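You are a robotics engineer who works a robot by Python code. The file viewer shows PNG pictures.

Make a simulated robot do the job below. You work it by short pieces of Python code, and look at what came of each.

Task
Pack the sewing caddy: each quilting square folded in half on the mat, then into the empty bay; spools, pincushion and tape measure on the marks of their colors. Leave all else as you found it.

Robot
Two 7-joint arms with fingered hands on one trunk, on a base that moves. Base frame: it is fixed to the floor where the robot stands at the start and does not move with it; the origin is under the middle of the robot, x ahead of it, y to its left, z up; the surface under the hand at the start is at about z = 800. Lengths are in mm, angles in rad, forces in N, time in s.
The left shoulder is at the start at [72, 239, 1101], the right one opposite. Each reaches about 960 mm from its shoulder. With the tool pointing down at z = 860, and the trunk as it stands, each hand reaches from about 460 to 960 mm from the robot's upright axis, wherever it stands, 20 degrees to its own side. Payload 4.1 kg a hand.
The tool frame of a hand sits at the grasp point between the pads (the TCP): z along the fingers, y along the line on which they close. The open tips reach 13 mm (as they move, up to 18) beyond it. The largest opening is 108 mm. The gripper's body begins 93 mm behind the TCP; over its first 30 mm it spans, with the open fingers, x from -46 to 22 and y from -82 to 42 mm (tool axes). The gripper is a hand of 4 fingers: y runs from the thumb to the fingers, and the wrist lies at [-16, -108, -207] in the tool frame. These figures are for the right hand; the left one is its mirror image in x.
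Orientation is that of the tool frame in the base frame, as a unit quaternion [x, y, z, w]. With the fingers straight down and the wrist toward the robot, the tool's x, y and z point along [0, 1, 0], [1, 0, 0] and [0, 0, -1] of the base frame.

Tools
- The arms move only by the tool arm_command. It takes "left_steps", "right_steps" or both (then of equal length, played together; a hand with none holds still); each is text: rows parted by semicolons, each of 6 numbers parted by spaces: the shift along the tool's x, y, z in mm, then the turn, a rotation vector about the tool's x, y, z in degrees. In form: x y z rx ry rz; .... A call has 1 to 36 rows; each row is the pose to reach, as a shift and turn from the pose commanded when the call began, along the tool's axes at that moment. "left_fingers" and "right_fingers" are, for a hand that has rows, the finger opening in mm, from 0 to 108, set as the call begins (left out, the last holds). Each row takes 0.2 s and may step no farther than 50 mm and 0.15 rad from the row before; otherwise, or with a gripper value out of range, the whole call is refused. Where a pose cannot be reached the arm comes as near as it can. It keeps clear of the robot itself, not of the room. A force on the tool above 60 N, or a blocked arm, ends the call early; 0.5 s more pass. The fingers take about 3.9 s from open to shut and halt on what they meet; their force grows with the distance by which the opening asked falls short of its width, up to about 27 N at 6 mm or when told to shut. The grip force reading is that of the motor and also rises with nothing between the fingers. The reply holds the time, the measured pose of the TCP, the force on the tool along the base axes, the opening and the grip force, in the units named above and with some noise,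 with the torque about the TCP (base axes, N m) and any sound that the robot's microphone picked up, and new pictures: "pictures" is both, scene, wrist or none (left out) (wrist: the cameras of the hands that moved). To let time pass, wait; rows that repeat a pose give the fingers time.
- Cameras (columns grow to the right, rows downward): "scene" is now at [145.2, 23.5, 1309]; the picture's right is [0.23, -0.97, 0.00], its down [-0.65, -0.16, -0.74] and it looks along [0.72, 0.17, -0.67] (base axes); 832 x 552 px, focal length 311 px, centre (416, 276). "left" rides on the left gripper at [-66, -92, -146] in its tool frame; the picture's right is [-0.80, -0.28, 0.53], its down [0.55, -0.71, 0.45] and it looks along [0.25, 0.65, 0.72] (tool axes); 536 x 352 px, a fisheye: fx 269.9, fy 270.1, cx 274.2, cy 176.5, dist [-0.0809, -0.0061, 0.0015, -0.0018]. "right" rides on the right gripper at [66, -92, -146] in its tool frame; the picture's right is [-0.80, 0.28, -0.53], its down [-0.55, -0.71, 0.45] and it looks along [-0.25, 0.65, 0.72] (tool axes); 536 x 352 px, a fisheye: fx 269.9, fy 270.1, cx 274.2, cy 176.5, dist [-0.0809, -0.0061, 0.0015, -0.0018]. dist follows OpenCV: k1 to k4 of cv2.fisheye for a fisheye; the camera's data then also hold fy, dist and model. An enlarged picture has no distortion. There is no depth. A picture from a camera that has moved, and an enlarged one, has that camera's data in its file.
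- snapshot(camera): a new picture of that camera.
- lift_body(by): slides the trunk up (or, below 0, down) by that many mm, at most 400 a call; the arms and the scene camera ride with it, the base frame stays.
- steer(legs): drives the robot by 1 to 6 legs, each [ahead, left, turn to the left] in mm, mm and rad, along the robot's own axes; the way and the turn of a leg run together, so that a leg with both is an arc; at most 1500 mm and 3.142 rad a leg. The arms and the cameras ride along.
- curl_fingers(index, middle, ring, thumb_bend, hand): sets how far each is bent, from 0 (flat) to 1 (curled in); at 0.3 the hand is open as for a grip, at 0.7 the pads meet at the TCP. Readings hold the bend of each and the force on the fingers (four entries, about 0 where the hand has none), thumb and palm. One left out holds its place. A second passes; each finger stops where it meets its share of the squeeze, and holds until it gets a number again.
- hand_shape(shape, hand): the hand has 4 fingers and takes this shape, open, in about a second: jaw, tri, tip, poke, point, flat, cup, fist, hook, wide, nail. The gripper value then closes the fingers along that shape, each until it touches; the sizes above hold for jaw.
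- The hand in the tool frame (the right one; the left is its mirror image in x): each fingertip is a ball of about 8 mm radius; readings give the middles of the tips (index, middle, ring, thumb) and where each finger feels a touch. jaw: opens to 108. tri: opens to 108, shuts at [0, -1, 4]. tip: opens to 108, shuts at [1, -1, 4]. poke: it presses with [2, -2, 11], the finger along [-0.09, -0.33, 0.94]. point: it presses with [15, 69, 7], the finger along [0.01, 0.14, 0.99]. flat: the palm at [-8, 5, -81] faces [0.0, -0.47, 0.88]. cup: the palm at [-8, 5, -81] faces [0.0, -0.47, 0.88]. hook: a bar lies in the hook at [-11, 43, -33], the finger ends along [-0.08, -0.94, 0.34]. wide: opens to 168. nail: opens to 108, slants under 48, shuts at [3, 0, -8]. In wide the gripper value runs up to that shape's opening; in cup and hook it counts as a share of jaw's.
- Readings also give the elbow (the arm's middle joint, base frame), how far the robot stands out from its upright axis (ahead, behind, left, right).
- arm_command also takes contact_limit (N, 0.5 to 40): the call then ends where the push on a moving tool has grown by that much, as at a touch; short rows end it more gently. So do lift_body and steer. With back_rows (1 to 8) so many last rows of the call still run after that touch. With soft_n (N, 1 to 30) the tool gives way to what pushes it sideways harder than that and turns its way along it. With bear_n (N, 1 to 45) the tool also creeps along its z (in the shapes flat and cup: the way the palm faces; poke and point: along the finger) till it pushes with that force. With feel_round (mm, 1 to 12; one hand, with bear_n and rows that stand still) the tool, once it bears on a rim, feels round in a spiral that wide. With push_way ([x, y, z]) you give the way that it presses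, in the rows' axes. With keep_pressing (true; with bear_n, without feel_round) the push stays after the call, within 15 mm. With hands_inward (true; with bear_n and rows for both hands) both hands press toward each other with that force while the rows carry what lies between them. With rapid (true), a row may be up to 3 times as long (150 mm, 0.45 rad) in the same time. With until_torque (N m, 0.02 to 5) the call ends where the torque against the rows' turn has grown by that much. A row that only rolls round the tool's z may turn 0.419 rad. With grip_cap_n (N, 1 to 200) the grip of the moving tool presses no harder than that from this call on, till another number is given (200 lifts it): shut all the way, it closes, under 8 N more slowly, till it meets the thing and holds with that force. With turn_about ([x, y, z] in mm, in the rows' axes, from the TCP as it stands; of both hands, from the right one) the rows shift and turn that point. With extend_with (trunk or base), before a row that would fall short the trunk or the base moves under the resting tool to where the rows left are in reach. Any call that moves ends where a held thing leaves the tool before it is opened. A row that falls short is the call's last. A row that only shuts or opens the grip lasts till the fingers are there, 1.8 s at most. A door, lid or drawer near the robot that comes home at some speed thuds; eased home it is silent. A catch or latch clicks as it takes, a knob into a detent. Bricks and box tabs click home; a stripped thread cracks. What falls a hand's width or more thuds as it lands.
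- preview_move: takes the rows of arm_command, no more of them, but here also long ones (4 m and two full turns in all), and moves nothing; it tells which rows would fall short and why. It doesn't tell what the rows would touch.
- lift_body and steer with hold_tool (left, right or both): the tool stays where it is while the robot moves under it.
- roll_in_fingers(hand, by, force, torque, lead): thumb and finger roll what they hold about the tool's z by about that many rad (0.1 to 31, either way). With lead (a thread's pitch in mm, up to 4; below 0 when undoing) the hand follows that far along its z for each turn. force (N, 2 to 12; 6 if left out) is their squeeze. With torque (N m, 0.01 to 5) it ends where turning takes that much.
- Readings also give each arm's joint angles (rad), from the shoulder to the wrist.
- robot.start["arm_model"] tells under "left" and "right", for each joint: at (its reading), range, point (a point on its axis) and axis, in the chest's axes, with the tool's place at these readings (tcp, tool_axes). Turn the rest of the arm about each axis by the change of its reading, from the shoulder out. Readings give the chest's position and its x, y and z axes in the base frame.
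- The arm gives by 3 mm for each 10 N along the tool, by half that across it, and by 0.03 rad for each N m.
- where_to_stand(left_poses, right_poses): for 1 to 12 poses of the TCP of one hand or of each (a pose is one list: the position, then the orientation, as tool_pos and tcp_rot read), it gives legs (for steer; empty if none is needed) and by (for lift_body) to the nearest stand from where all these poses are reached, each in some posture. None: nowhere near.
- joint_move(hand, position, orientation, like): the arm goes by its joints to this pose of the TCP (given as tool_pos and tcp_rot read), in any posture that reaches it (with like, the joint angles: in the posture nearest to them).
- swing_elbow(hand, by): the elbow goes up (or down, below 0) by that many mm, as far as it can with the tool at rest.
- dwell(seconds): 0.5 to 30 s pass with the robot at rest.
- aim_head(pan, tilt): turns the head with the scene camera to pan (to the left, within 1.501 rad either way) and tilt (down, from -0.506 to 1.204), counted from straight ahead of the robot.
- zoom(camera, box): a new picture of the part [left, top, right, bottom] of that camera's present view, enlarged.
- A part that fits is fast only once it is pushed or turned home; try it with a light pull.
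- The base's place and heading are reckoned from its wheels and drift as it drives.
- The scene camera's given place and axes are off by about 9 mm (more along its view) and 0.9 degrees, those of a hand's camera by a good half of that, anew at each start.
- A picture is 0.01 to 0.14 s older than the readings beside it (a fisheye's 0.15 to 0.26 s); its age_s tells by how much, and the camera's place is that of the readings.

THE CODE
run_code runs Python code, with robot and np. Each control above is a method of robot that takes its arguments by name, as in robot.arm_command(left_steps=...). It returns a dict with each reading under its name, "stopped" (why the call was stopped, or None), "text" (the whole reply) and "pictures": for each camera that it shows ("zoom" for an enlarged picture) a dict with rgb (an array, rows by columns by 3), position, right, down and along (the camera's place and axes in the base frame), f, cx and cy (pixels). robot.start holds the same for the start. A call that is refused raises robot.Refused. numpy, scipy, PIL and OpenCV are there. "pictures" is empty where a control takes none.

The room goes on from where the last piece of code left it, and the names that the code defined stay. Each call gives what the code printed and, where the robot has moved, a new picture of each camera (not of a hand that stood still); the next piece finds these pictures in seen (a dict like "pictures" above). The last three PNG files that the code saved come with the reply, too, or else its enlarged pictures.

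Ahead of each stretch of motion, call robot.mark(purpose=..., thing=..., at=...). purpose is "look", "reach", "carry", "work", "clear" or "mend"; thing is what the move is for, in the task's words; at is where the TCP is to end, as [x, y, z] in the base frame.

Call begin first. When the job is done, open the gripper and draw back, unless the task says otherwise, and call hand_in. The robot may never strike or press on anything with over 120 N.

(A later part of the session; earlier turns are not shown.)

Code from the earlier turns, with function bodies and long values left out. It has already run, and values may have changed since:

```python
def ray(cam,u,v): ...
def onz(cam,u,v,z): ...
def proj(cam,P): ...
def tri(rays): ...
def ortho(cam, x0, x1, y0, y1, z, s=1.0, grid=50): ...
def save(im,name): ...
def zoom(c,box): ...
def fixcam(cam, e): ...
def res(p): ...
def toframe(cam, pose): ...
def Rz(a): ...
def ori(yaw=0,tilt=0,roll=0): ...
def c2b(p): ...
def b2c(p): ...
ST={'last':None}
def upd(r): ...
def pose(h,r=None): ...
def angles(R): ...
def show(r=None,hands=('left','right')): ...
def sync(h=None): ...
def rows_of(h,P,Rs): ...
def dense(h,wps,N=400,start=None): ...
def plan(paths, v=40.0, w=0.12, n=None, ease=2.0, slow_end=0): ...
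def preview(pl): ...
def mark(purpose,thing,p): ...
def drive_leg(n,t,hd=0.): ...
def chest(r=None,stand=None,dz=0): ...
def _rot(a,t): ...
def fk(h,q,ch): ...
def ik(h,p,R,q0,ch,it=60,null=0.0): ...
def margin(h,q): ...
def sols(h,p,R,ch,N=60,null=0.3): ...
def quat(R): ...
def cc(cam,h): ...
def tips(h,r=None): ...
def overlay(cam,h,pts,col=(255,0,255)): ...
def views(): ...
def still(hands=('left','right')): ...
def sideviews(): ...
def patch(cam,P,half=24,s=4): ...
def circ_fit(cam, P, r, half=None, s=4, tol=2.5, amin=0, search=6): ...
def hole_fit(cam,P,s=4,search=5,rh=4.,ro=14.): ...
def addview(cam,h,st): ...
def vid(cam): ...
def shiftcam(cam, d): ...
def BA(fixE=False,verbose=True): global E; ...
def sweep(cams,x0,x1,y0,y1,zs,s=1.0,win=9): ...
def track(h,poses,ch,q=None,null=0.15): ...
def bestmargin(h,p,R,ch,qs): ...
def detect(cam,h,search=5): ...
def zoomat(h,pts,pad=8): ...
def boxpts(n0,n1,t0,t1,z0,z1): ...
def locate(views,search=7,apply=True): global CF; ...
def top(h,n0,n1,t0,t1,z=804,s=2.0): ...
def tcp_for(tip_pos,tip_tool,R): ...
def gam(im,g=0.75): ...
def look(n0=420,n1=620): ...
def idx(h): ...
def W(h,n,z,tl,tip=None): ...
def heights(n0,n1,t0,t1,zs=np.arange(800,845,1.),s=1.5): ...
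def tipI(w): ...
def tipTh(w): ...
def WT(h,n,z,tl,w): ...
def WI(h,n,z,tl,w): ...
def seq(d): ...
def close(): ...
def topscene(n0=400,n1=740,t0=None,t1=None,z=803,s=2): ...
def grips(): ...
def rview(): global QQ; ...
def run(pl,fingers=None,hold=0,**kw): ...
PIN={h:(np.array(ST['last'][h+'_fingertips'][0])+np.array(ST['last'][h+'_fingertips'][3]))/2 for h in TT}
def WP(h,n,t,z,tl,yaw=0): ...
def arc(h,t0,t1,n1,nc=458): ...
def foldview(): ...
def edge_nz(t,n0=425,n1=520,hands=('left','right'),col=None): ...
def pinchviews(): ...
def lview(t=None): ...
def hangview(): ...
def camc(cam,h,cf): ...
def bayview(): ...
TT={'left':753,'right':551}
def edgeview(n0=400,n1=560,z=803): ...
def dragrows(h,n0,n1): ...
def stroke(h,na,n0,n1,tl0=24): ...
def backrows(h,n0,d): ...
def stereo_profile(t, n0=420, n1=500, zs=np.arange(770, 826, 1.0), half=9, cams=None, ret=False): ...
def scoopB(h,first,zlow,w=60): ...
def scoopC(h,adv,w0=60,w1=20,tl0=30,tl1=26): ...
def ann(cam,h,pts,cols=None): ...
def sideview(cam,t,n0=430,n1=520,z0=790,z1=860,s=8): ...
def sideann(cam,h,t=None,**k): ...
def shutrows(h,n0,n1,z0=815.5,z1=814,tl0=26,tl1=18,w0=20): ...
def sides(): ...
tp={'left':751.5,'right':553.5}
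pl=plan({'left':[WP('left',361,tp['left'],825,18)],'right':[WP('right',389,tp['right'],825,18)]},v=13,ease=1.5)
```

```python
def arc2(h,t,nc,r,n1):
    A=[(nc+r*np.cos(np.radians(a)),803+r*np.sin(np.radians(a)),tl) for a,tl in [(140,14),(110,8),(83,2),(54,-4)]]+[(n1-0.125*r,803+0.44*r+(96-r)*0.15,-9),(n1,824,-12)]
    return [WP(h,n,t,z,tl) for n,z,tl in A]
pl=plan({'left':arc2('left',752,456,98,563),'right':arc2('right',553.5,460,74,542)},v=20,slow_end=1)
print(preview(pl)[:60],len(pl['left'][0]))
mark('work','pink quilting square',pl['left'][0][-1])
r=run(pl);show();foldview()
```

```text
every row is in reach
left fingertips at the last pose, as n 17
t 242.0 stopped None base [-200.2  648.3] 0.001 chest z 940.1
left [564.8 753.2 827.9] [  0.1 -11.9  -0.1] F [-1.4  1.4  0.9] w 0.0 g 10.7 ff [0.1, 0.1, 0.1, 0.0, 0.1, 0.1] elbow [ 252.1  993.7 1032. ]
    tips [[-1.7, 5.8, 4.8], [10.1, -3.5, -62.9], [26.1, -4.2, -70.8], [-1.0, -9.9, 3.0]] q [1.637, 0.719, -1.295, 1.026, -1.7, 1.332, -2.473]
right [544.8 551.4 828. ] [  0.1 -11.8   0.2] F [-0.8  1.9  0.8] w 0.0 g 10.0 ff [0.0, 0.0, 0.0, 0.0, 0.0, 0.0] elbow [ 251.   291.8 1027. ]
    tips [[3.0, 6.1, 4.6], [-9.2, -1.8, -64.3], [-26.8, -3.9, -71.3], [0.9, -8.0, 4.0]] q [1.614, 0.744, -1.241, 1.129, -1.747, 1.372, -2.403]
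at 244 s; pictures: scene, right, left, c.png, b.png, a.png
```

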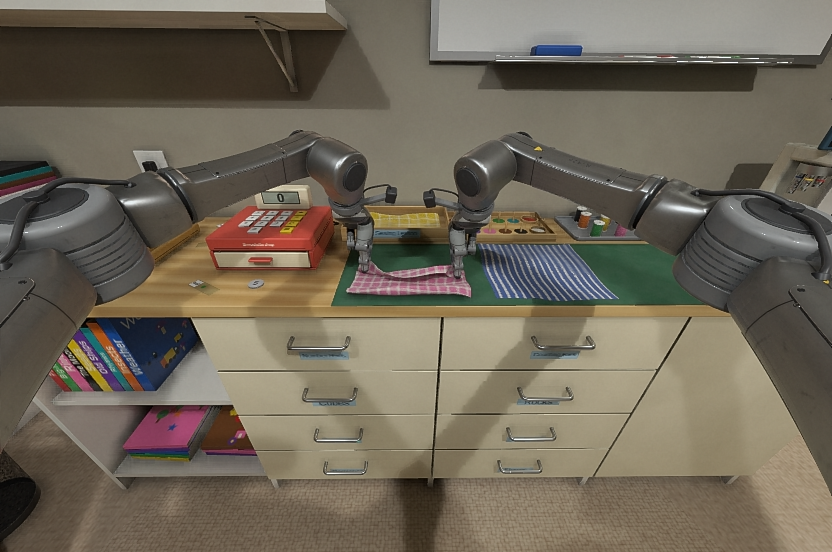

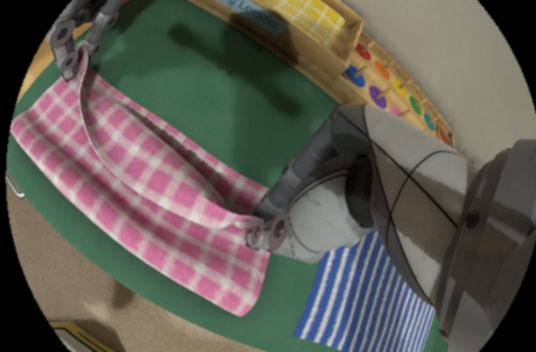

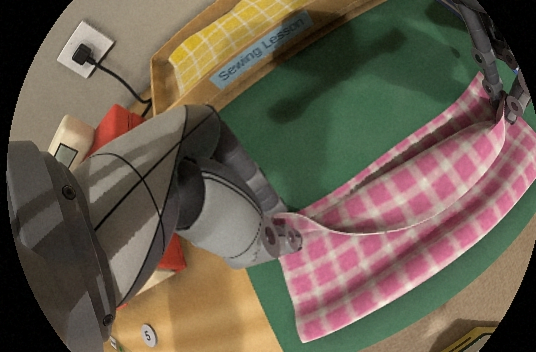

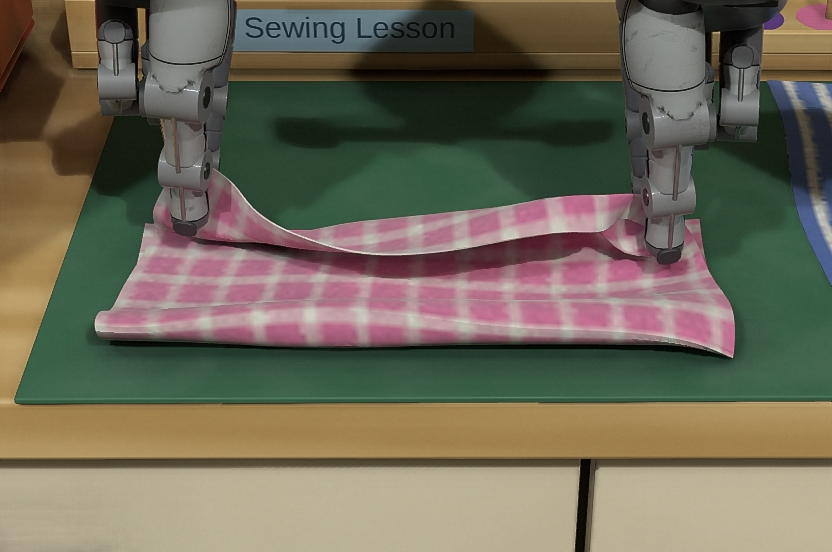

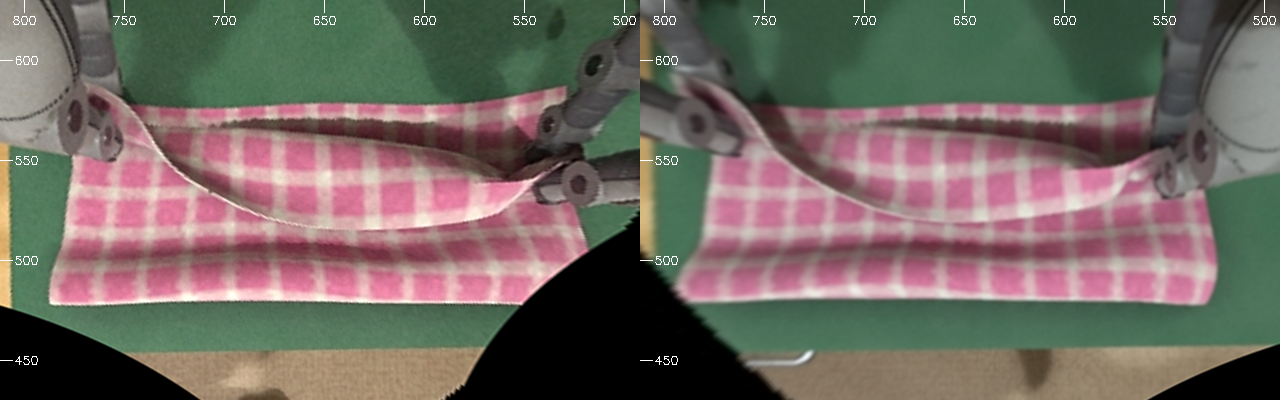

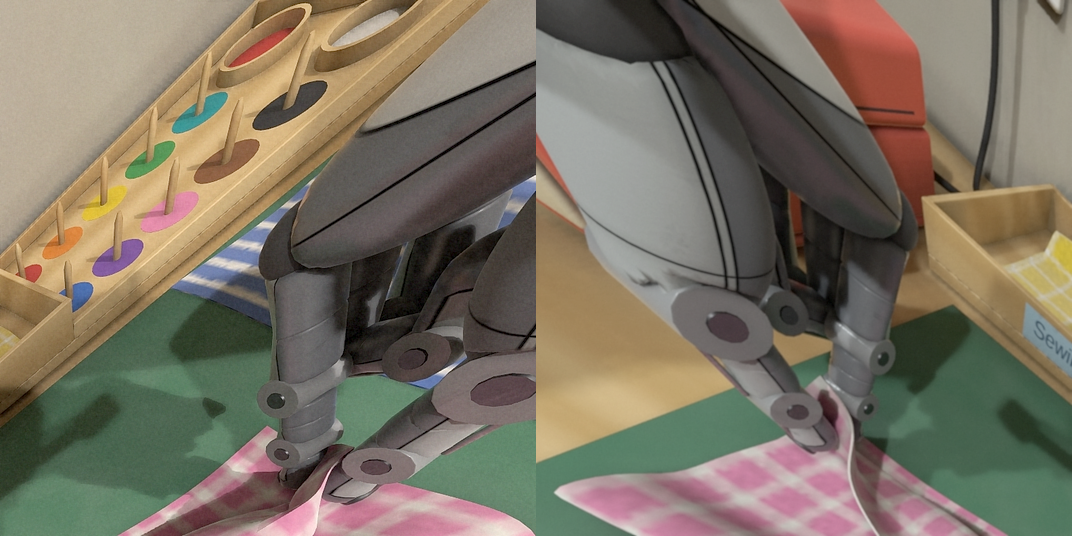

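```python
h='right';TT['right']=552
T=tips(h)[3];print(T)
rows=[]
for k,(n,z,tl) in enumerate([(535,825,-12),(535,825,-12),(535,826,-11),(534,830,-9),(531,837,-6),(524,842,-3),(515,843,0),(507,841,3),(503,838,5),(502,837,6)]):
    w=min(46,max(0,5.6*(k-0.5)));rows.append(WT(h,n,z,tl,w))
pl=seq({h:rows})
mark('mend','pink quilting square',pl[h][0][-1])
r=run(pl,fingers=46);show();foldview();print(tips(h)[[0,3]])
```

```text
[536.1 552.3 825.7]
t 247.3 stopped None base [-200.2  648.3] 0.001 chest z 940.1
left [565.2 753.2 827.8] [  0.1 -11.8   0. ] F [-1.1  1.5  0.4] w 0.0 g 10.7 ff [0.0, 0.0, 0.0, 0.0, 0.1, 0.0] elbow [ 252.1  993.7 1032. ]
    tips [[-1.7, 5.8, 4.8], [10.1, -3.5, -62.9], [26.1, -4.2, -70.8], [-1.0, -9.9, 3.0]] q [1.637, 0.719, -1.295, 1.025, -1.7, 1.332, -2.475]
right [532.2 551.2 842.4] [0.1 6.  0.1] F [ 0.5  0.2 -0.6] w 48.1 g 0.0 ff [0.0, 0.1, 0.0, 0.1, 0.1, 0.0] elbow [ 229.5  247.6 1043. ]
    tips [[0.2, 31.7, 4.1], [-8.6, -4.7, -50.9], [-26.6, -8.5, -59.6], [-3.4, -32.4, 2.0]] q [1.625, 0.88, -1.267, 1.504, -2.012, 1.244, -2.086]
[[564.1 551.5 841.7]
 [500.1 547.8 837. ]]
at 250 s; pictures: scene, right, c.png, b.png, a.png
```

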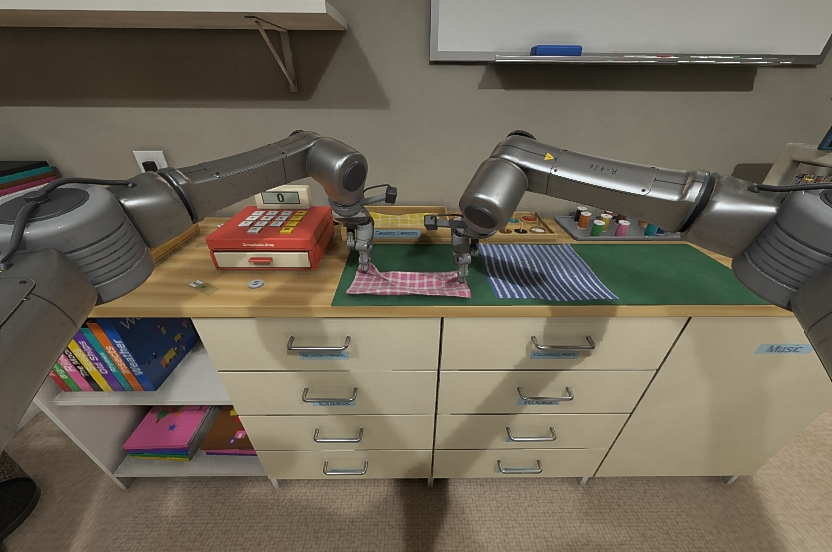

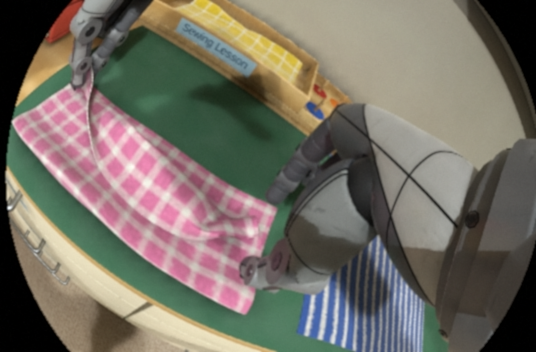

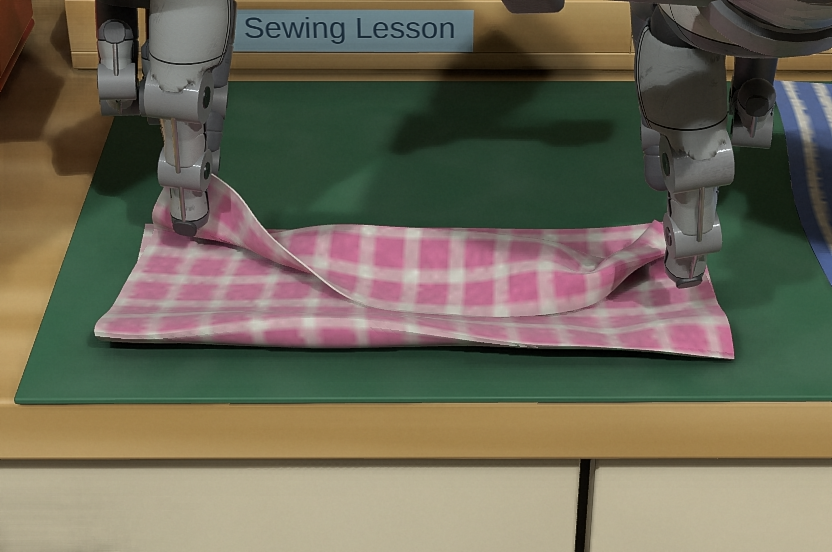

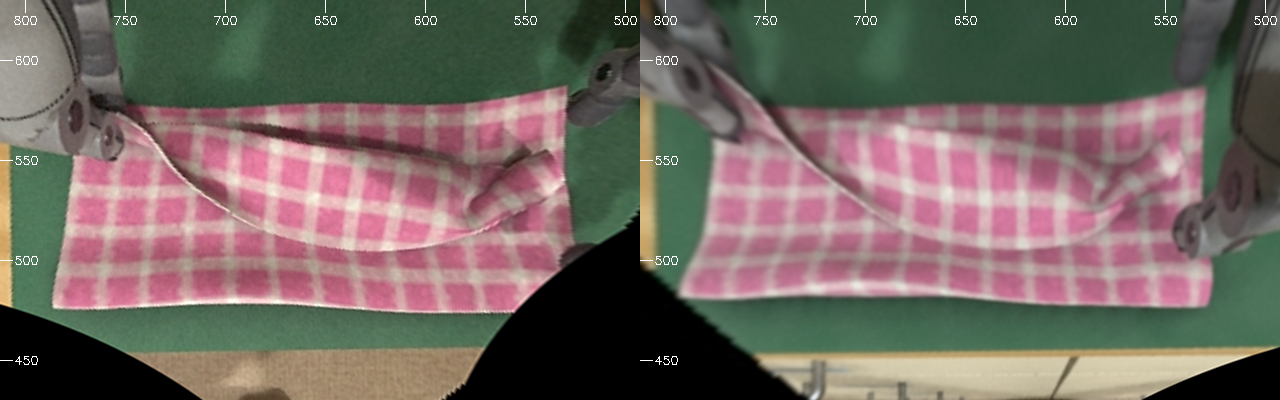

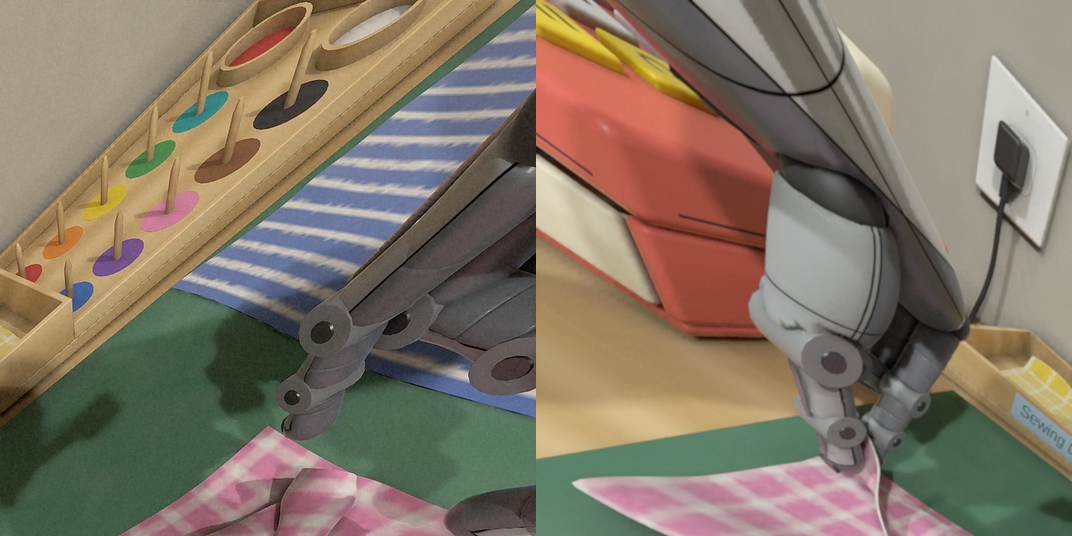

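```python
bx=boxpts(495,590,520,625,802,820)
a=zoomat('scene',bx,1);b=zoomat('left',bx,2);c=zoomat('right',bx,2)
save(gam(a['rgb']),'a.png');save(np.hstack([gam(b['rgb']),gam(c['rgb'])]),'b.png')
save(np.hstack([gam(ortho(cc(x,h),480,600,510,650,806,4.5,grid=20)) for x,h in((a,'scene'),(b,'left'),(c,'right'))]),'c.png')
```

```text
at 255 s; pictures: a.png, b.png, c.png
```

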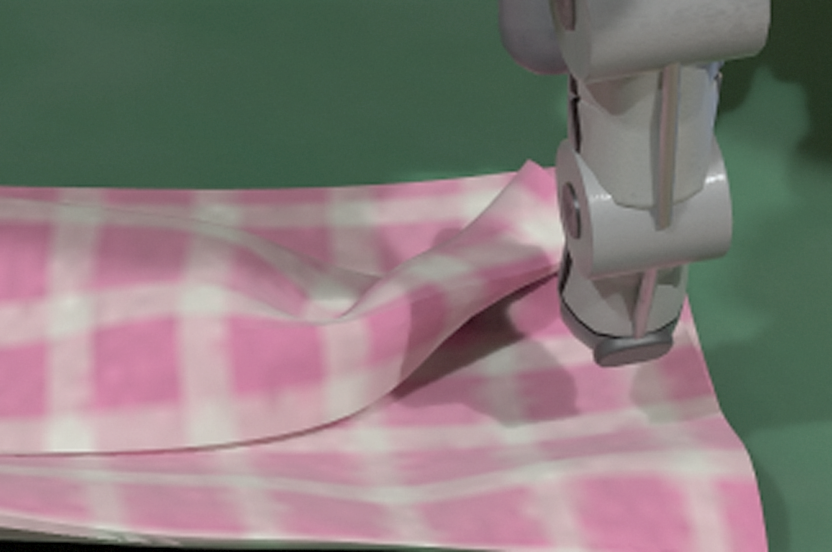

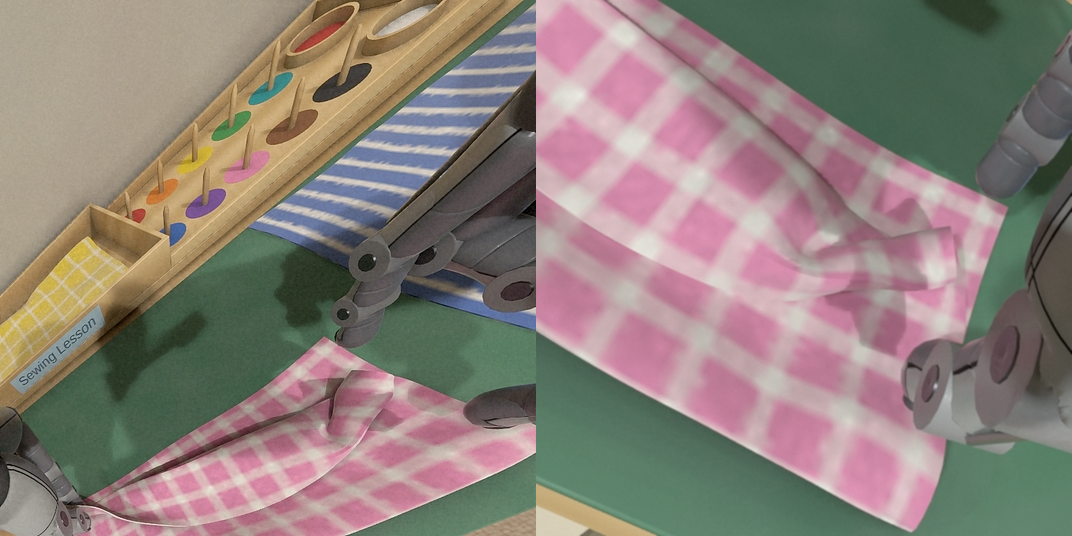

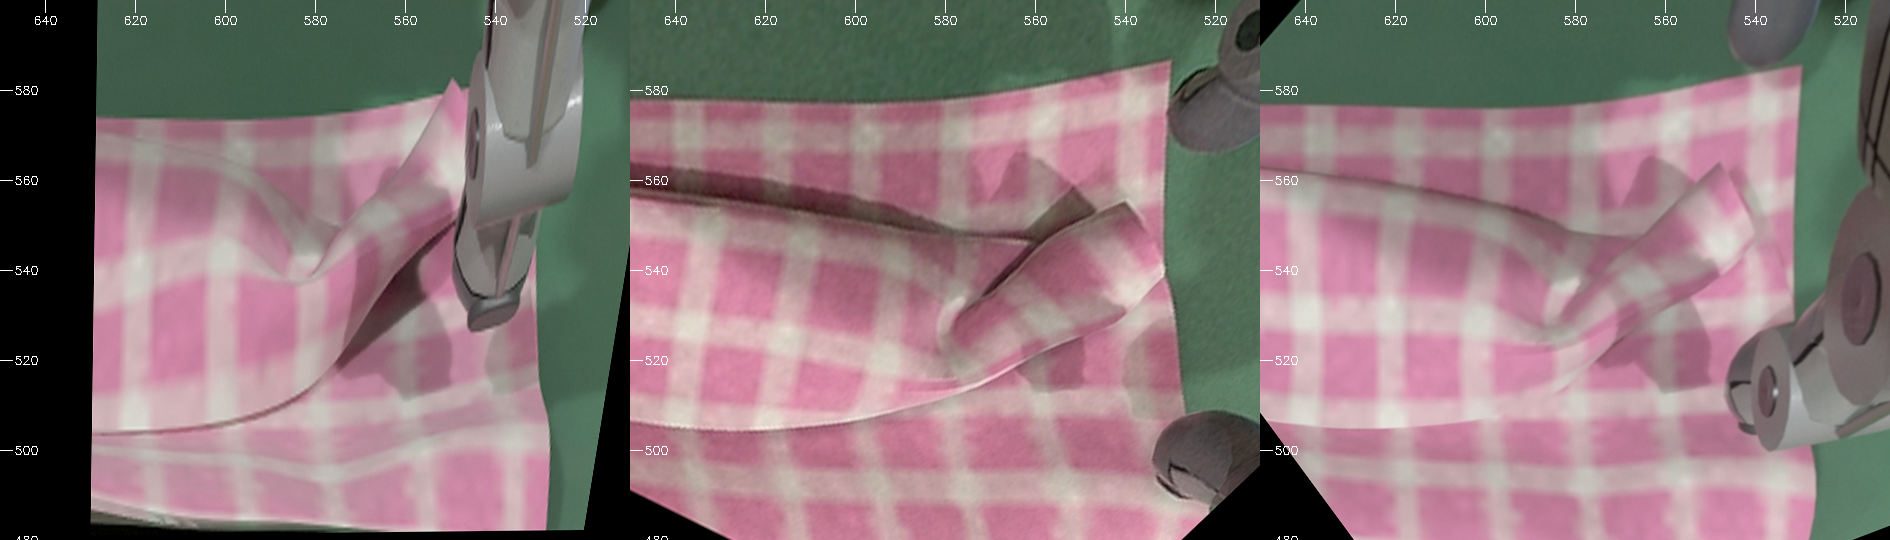

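```python
h='right';TT['right']=556
A=[(499,834,12),(501,828,19),(505,822,25),(510,818,28),(516,816.8,28),(521,817.5,28),(526,821,28),(532,826.5,28),(540,830.5,27),(550,832,25),(561,830,22),(571,826,19),(578,822,17),(581,821,16)]
pl=seq({h:[WT(h,n,z,tl,46) for n,z,tl in A]})
print(preview(pl)[:60])
mark('mend','pink quilting square',pl[h][0][-1])
r=run(pl);show(hands=('right',));foldview();print(tips(h)[[0,3]])
```

```text
every row is in reach
right fingertips at the last pose, as 
t 262.6 stopped None base [-200.2  648.3] 0.001 chest z 940.5
right [609.6 555.8 831.6] [-0.3 16.1  0.1] F [-1.5  1.3 -0.2] w 48.1 g 0.1 ff [0.1, 0.0, 0.0, 0.0, 0.0, 0.0] elbow [ 243.2  274.4 1031. ]
    tips [[0.2, 31.7, 4.1], [-8.6, -4.7, -50.9], [-26.6, -8.5, -59.6], [-3.4, -32.4, 2.0]] q [1.616, 0.796, -1.325, 1.344, -2.185, 1.065, -2.056]
[[641.2 555.8 836.4]
 [579.1 552.5 820.7]]
at 265 s; pictures: scene, right, c.png, b.png, a.png
```

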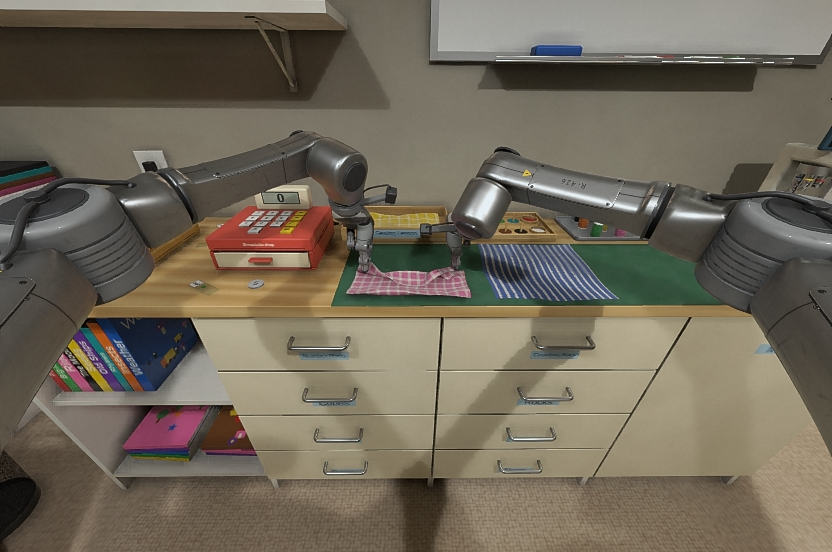

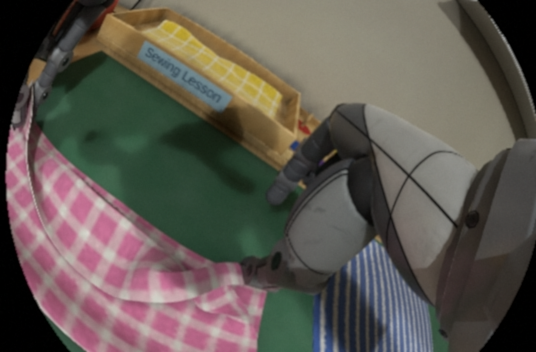

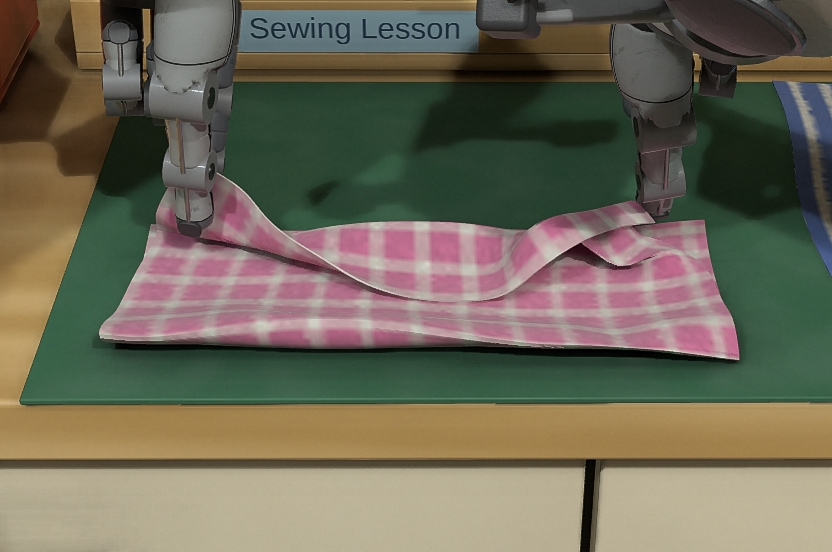

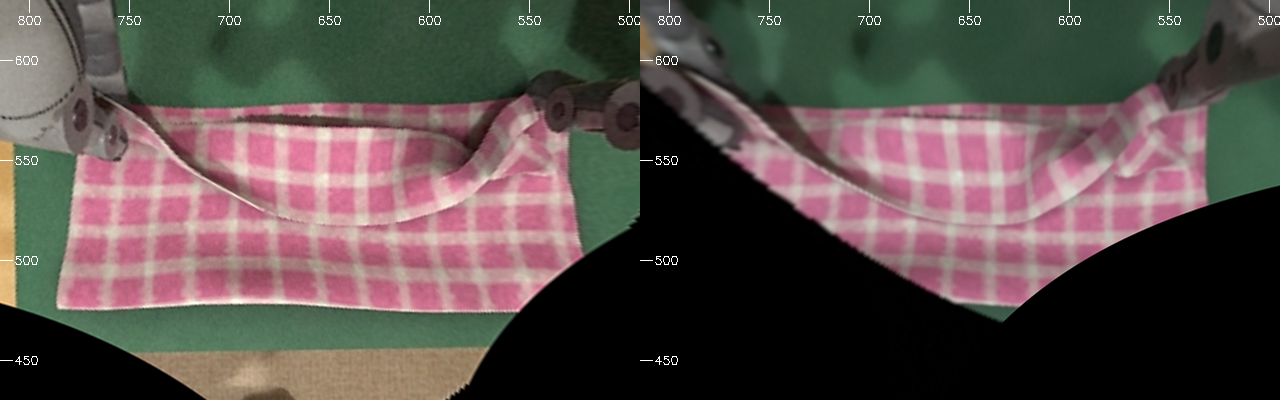

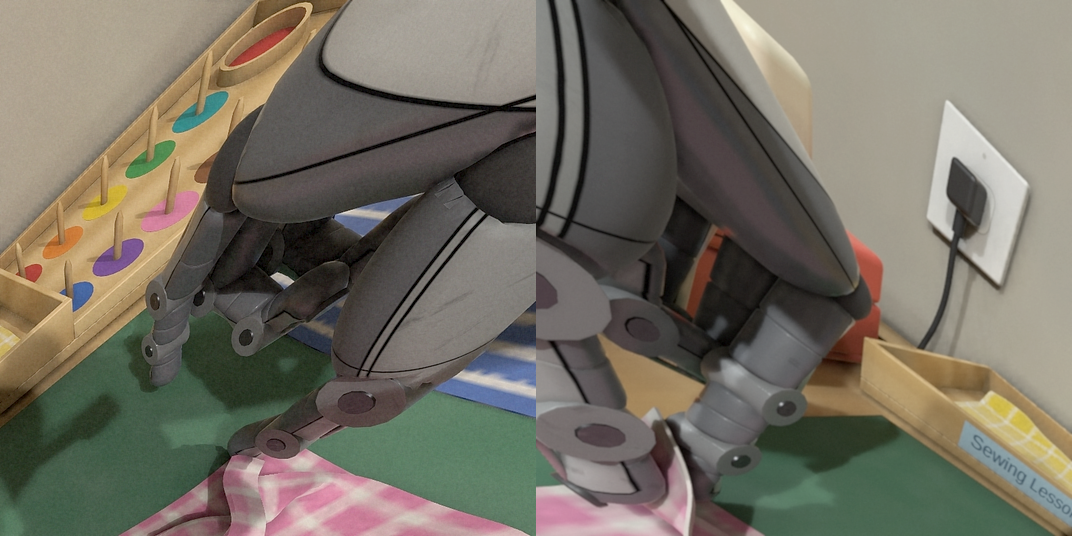

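```python
bx=boxpts(520,590,525,615,802,822)
a=zoomat('scene',bx,1);b=zoomat('left',bx,1);c=zoomat('right',bx,1)
save(gam(a['rgb'],.9),'a.png');save(np.hstack([gam(b['rgb'],.9),gam(c['rgb'],.9)]),'b.png')
save(np.hstack([gam(ortho(cc(x,h),500,600,515,625,806,6,grid=20),.9) for x,h in((a,'scene'),(b,'left'),(c,'right'))]),'c.png')
```

```text
at 270 s; pictures: a.png, b.png, c.png
```

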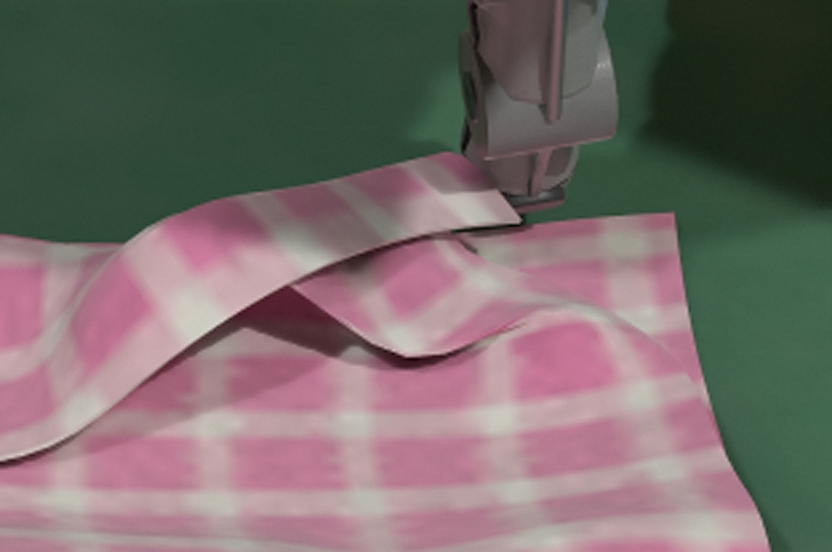

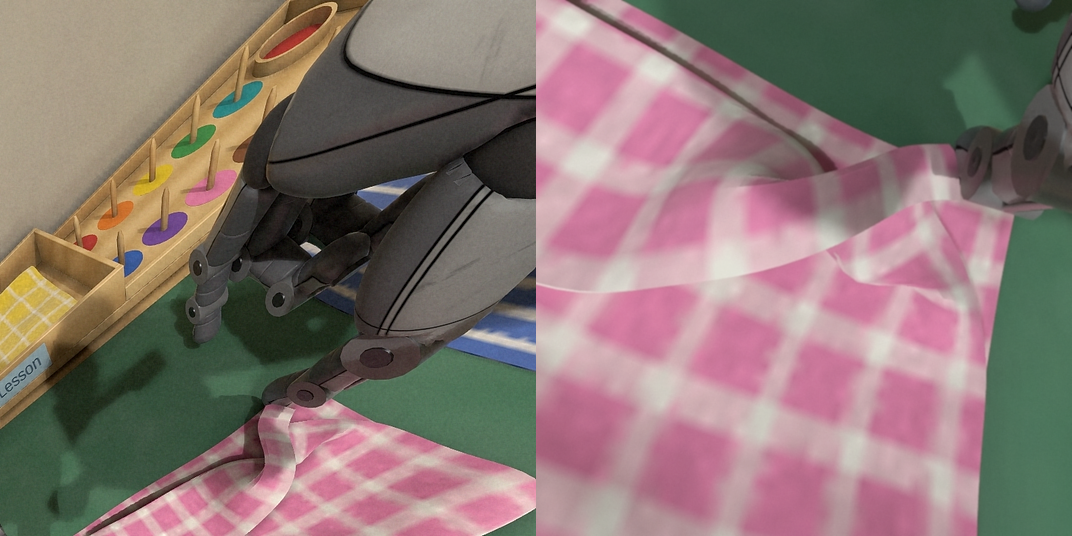

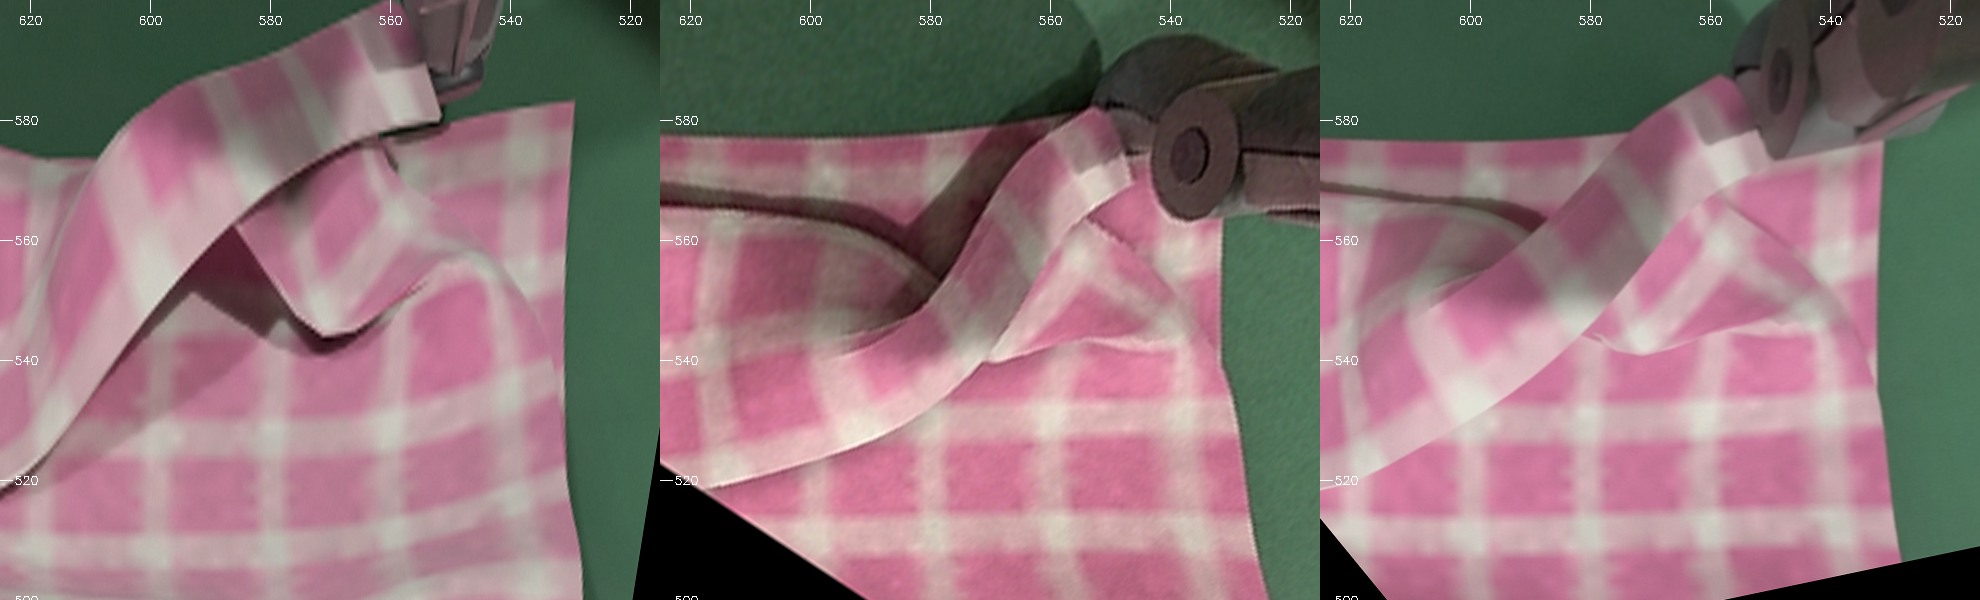

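```python
sc=zoomat('scene',boxpts(450,520,515,790,800,825),1);save(gam(sc['rgb']),'a.png')
lf=zoomat('left',boxpts(455,510,690,790,800,825),2);lf2=zoomat('left',boxpts(455,510,520,690,800,825),2)
A=gam(ortho(cc(sc,'scene'),440,530,510,800,803,4,grid=20));B=gam(ortho(cc(robot.snapshot(camera='left')['pictures']['left'],'left'),440,530,510,800,803,4,grid=20))
save(np.vstack([A,B]),'b.png');print(cc(sc,'scene')['position'],cc(lf,'left')['position'])
```

```text
[ -32.6  643.2 1173.8] [504.6 691.4 997.1]
at 276 s; pictures: a.png, b.png
```

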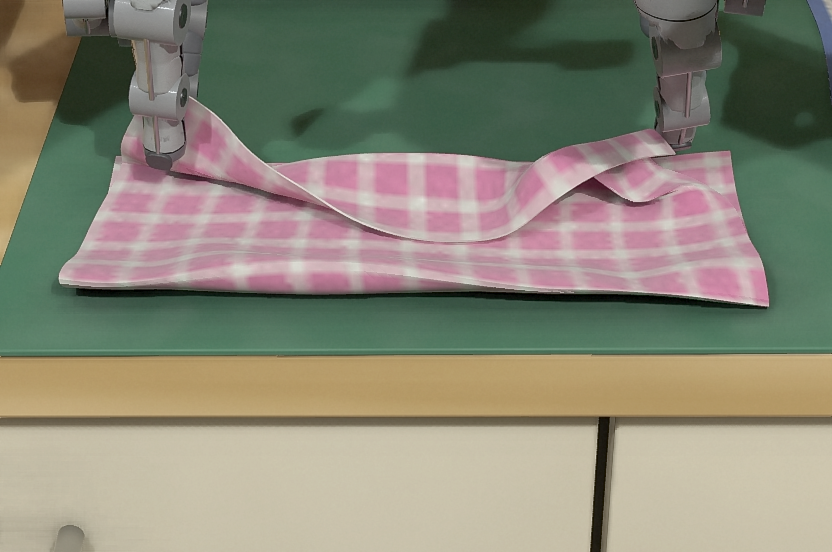

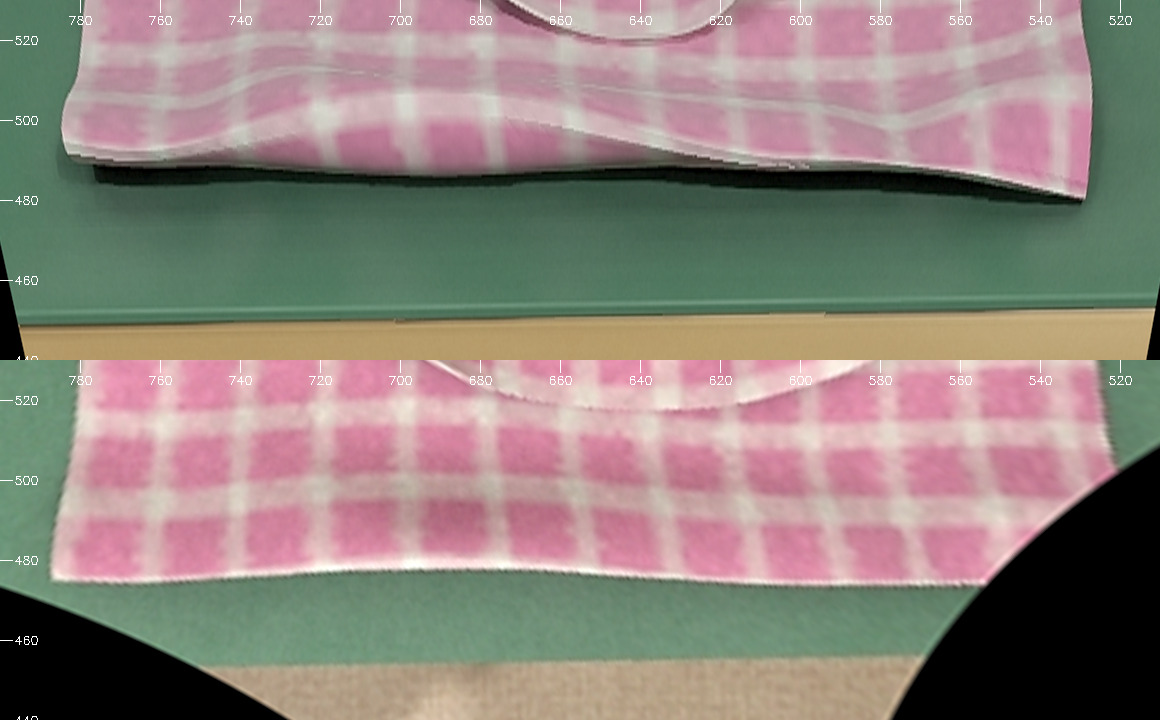

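```python
TT={'left':752,'right':556}
print(tips('left')[3])
def WTt(h,n,t,z,tl,w): R=ori(0,tl);return (np.array([n,t,z],float)-R@tipTh(w),R)
A=[(555,824.5,-12),(555,824,-12),(557,823,-11),(561,822.5,-9),(564,825,-6),(563,834,-2),(554,846,3),(535,853,9),(508,853,15),(481,847,20),(461,838,24),(449,828,27),(445,820,28),(445,817,28)]
L=[WTt('left',n,752+3*min(1,max(0,(k-5)/5)),z,tl,min(46,max(0,5.6*(k-0.5)))) for k,(n,z,tl) in enumerate(A)]
B=[(583,822,16,554),(587,827,16,550),(588,836,16,549),(584,847,16,550),(574,856,17,553),(558,860,18,557),(538,860,20,562),(516,857,22,567),(494,852,24,572),(474,845,25,576),(459,836,26,578),(451,827,27,579),(449,820,28,579),(449,817,28,579)]
Rr=[WTt('right',n,t,z,tl,46) for n,z,tl,t in B]
pl=seq({'left':L,'right':Rr});print(preview(pl)[:60])
mark('reach','pink quilting square',pl['left'][0][-1])
r=run(pl,fingers=46);show();TT={'left':755,'right':579}
for h in TT: print(tips(h)[[0,3]])
def lipview(n0=440,n1=600):
    c=(TT['left']+TT['right'])/2
    save(gam(zoomat('scene',boxpts(n0,n1,c-150,c+150,800,830),1)['rgb']),'c.png')
    a=zoom('left',[230,130,400,320]);b=zoom('right',[150,130,320,320]);save(np.hstack([gam(a['rgb'],.65),gam(b['rgb'],.65)]),'b.png')
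    ims=[]
    for h,o in(('left','right'),('right','left')):
        T=tips(h)[3];cam=cc(zoomat(o,boxpts(T[0]-15,T[0]+70,T[1]-25,T[1]+25,795,850),1),o)
        ims.append(sideann(cam,h,n0=int(T[0])-25,n1=int(T[0])+75,z0=785,z1=860,s=7))
    save(np.hstack(ims),'a.png')
lipview()
```

```text
[554.8 752.3 827. ]
every row is in reach
left fingertips at the last pose, as n
t 283.4 stopped None base [-200.2  648.3] 0.001 chest z 940.5
left [470.5 755.2 834.1] [-0.3 28.2  0.2] F [-0.   0.5 -2.1] w 46.2 g 0.1 ff [0.1, 0.0, 0.0, 0.0, 0.0, 0.0] elbow [ 202.4 1086.2 1054. ]
    tips [[0.3, 31.0, 4.5], [8.2, -4.3, -51.1], [27.5, -8.3, -59.9], [2.9, -31.1, 2.8]] q [1.635, 1.002, -1.372, 2.046, -2.506, 1.339, -1.566]
right [474.4 579.  833.6] [-0.  27.9  0.1] F [0.4 0.  0.5] w 48.1 g 0.1 ff [0.0, 0.1, 0.1, 0.0, 0.1, 0.0] elbow [ 225.1  241.8 1048. ]
    tips [[0.2, 31.7, 4.1], [-8.6, -4.7, -50.9], [-26.6, -8.5, -59.6], [-3.4, -32.4, 2.0]] q [1.641, 0.901, -1.349, 1.991, -2.506, 1.398, -1.555]
[[499.9 755.3 844.8]
 [444.4 758.2 817. ]]
[[504.3 579.2 844.8]
 [446.7 575.6 816.7]]
at 283 s; pictures: scene, right, left, c.png, b.png, a.png
```

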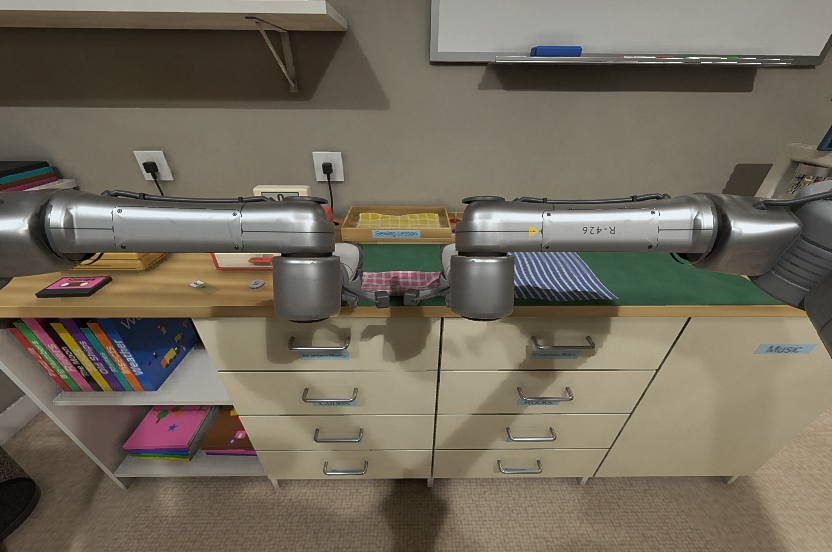

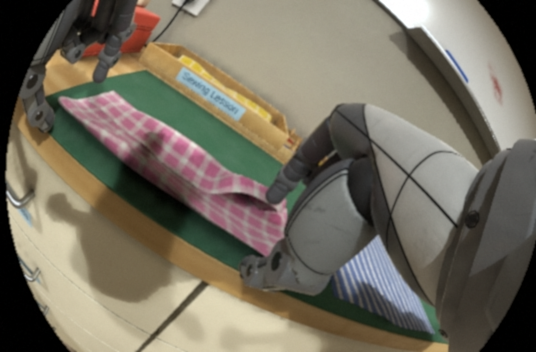

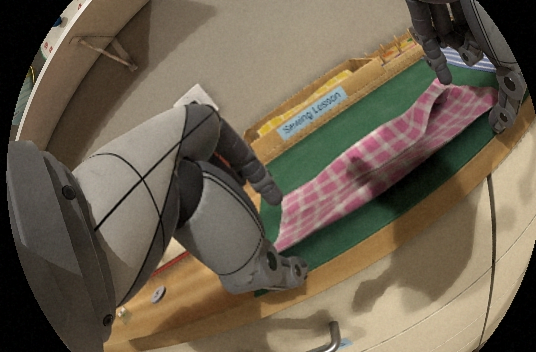

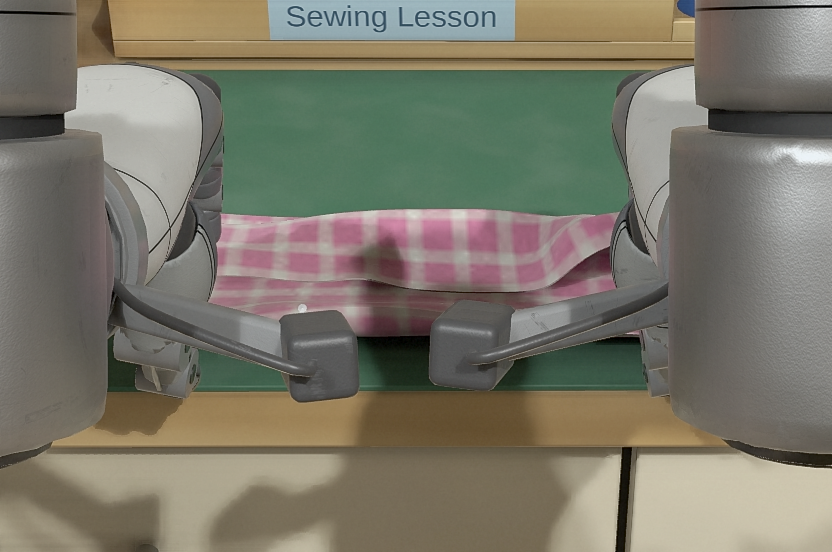

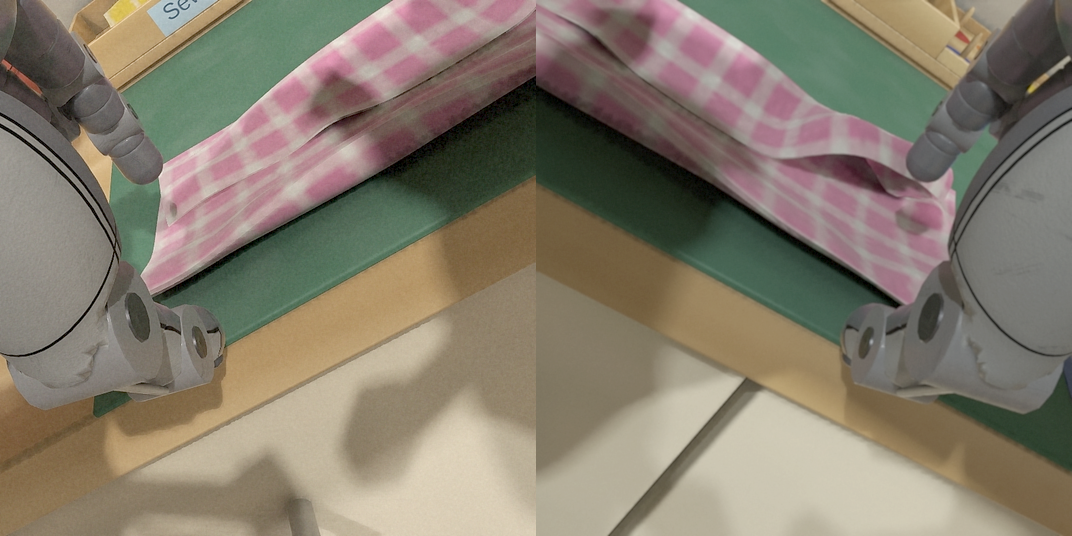

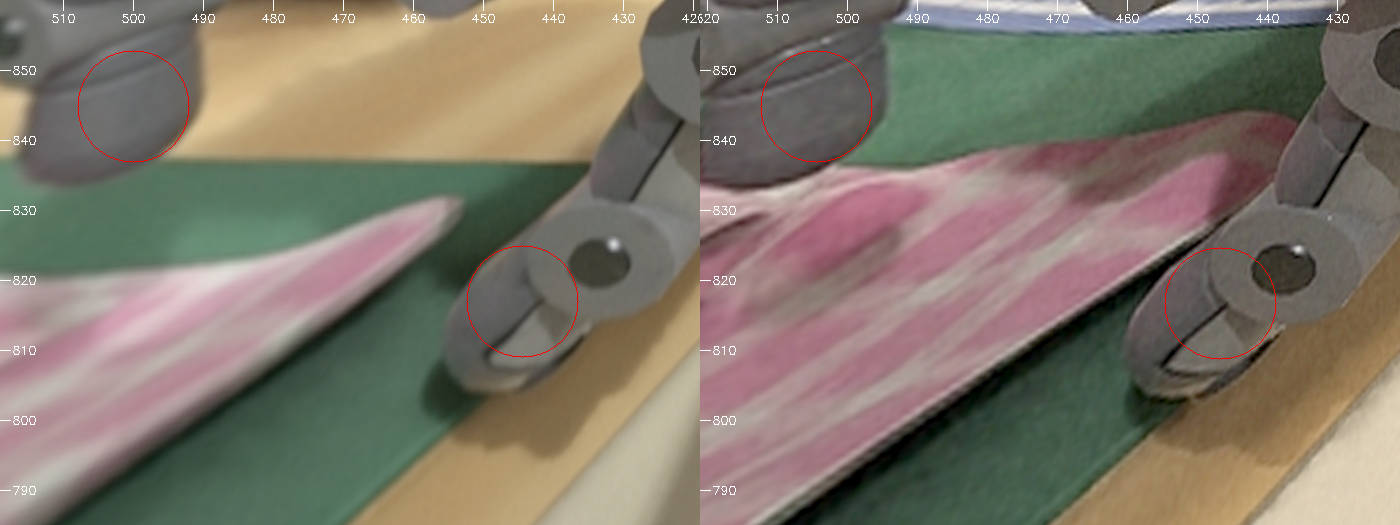

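```python
bx=boxpts(455,515,520,790,800,822)
CS={h:cc(zoomat(h,bx,1),h) for h in('scene','left','right')}
CL=cc(zoomat('left',boxpts(455,515,550,640,800,822),1),'left');CR=cc(zoomat('right',boxpts(455,515,550,640,800,822),1),'right')
save(np.vstack([gam(ortho(c,450,540,520,790,803,4,grid=10),.7) for c in(CS['scene'],CS['left'],CS['right'])]),'a.png')
for h in CS: print(h,CS[h]['position'])
```

```text
scene [ -33.7  643.4 1174. ]
left [315.4 693.3 924.4]
right [320.  640.1 922.3]
at 283 s; pictures: a.png
```

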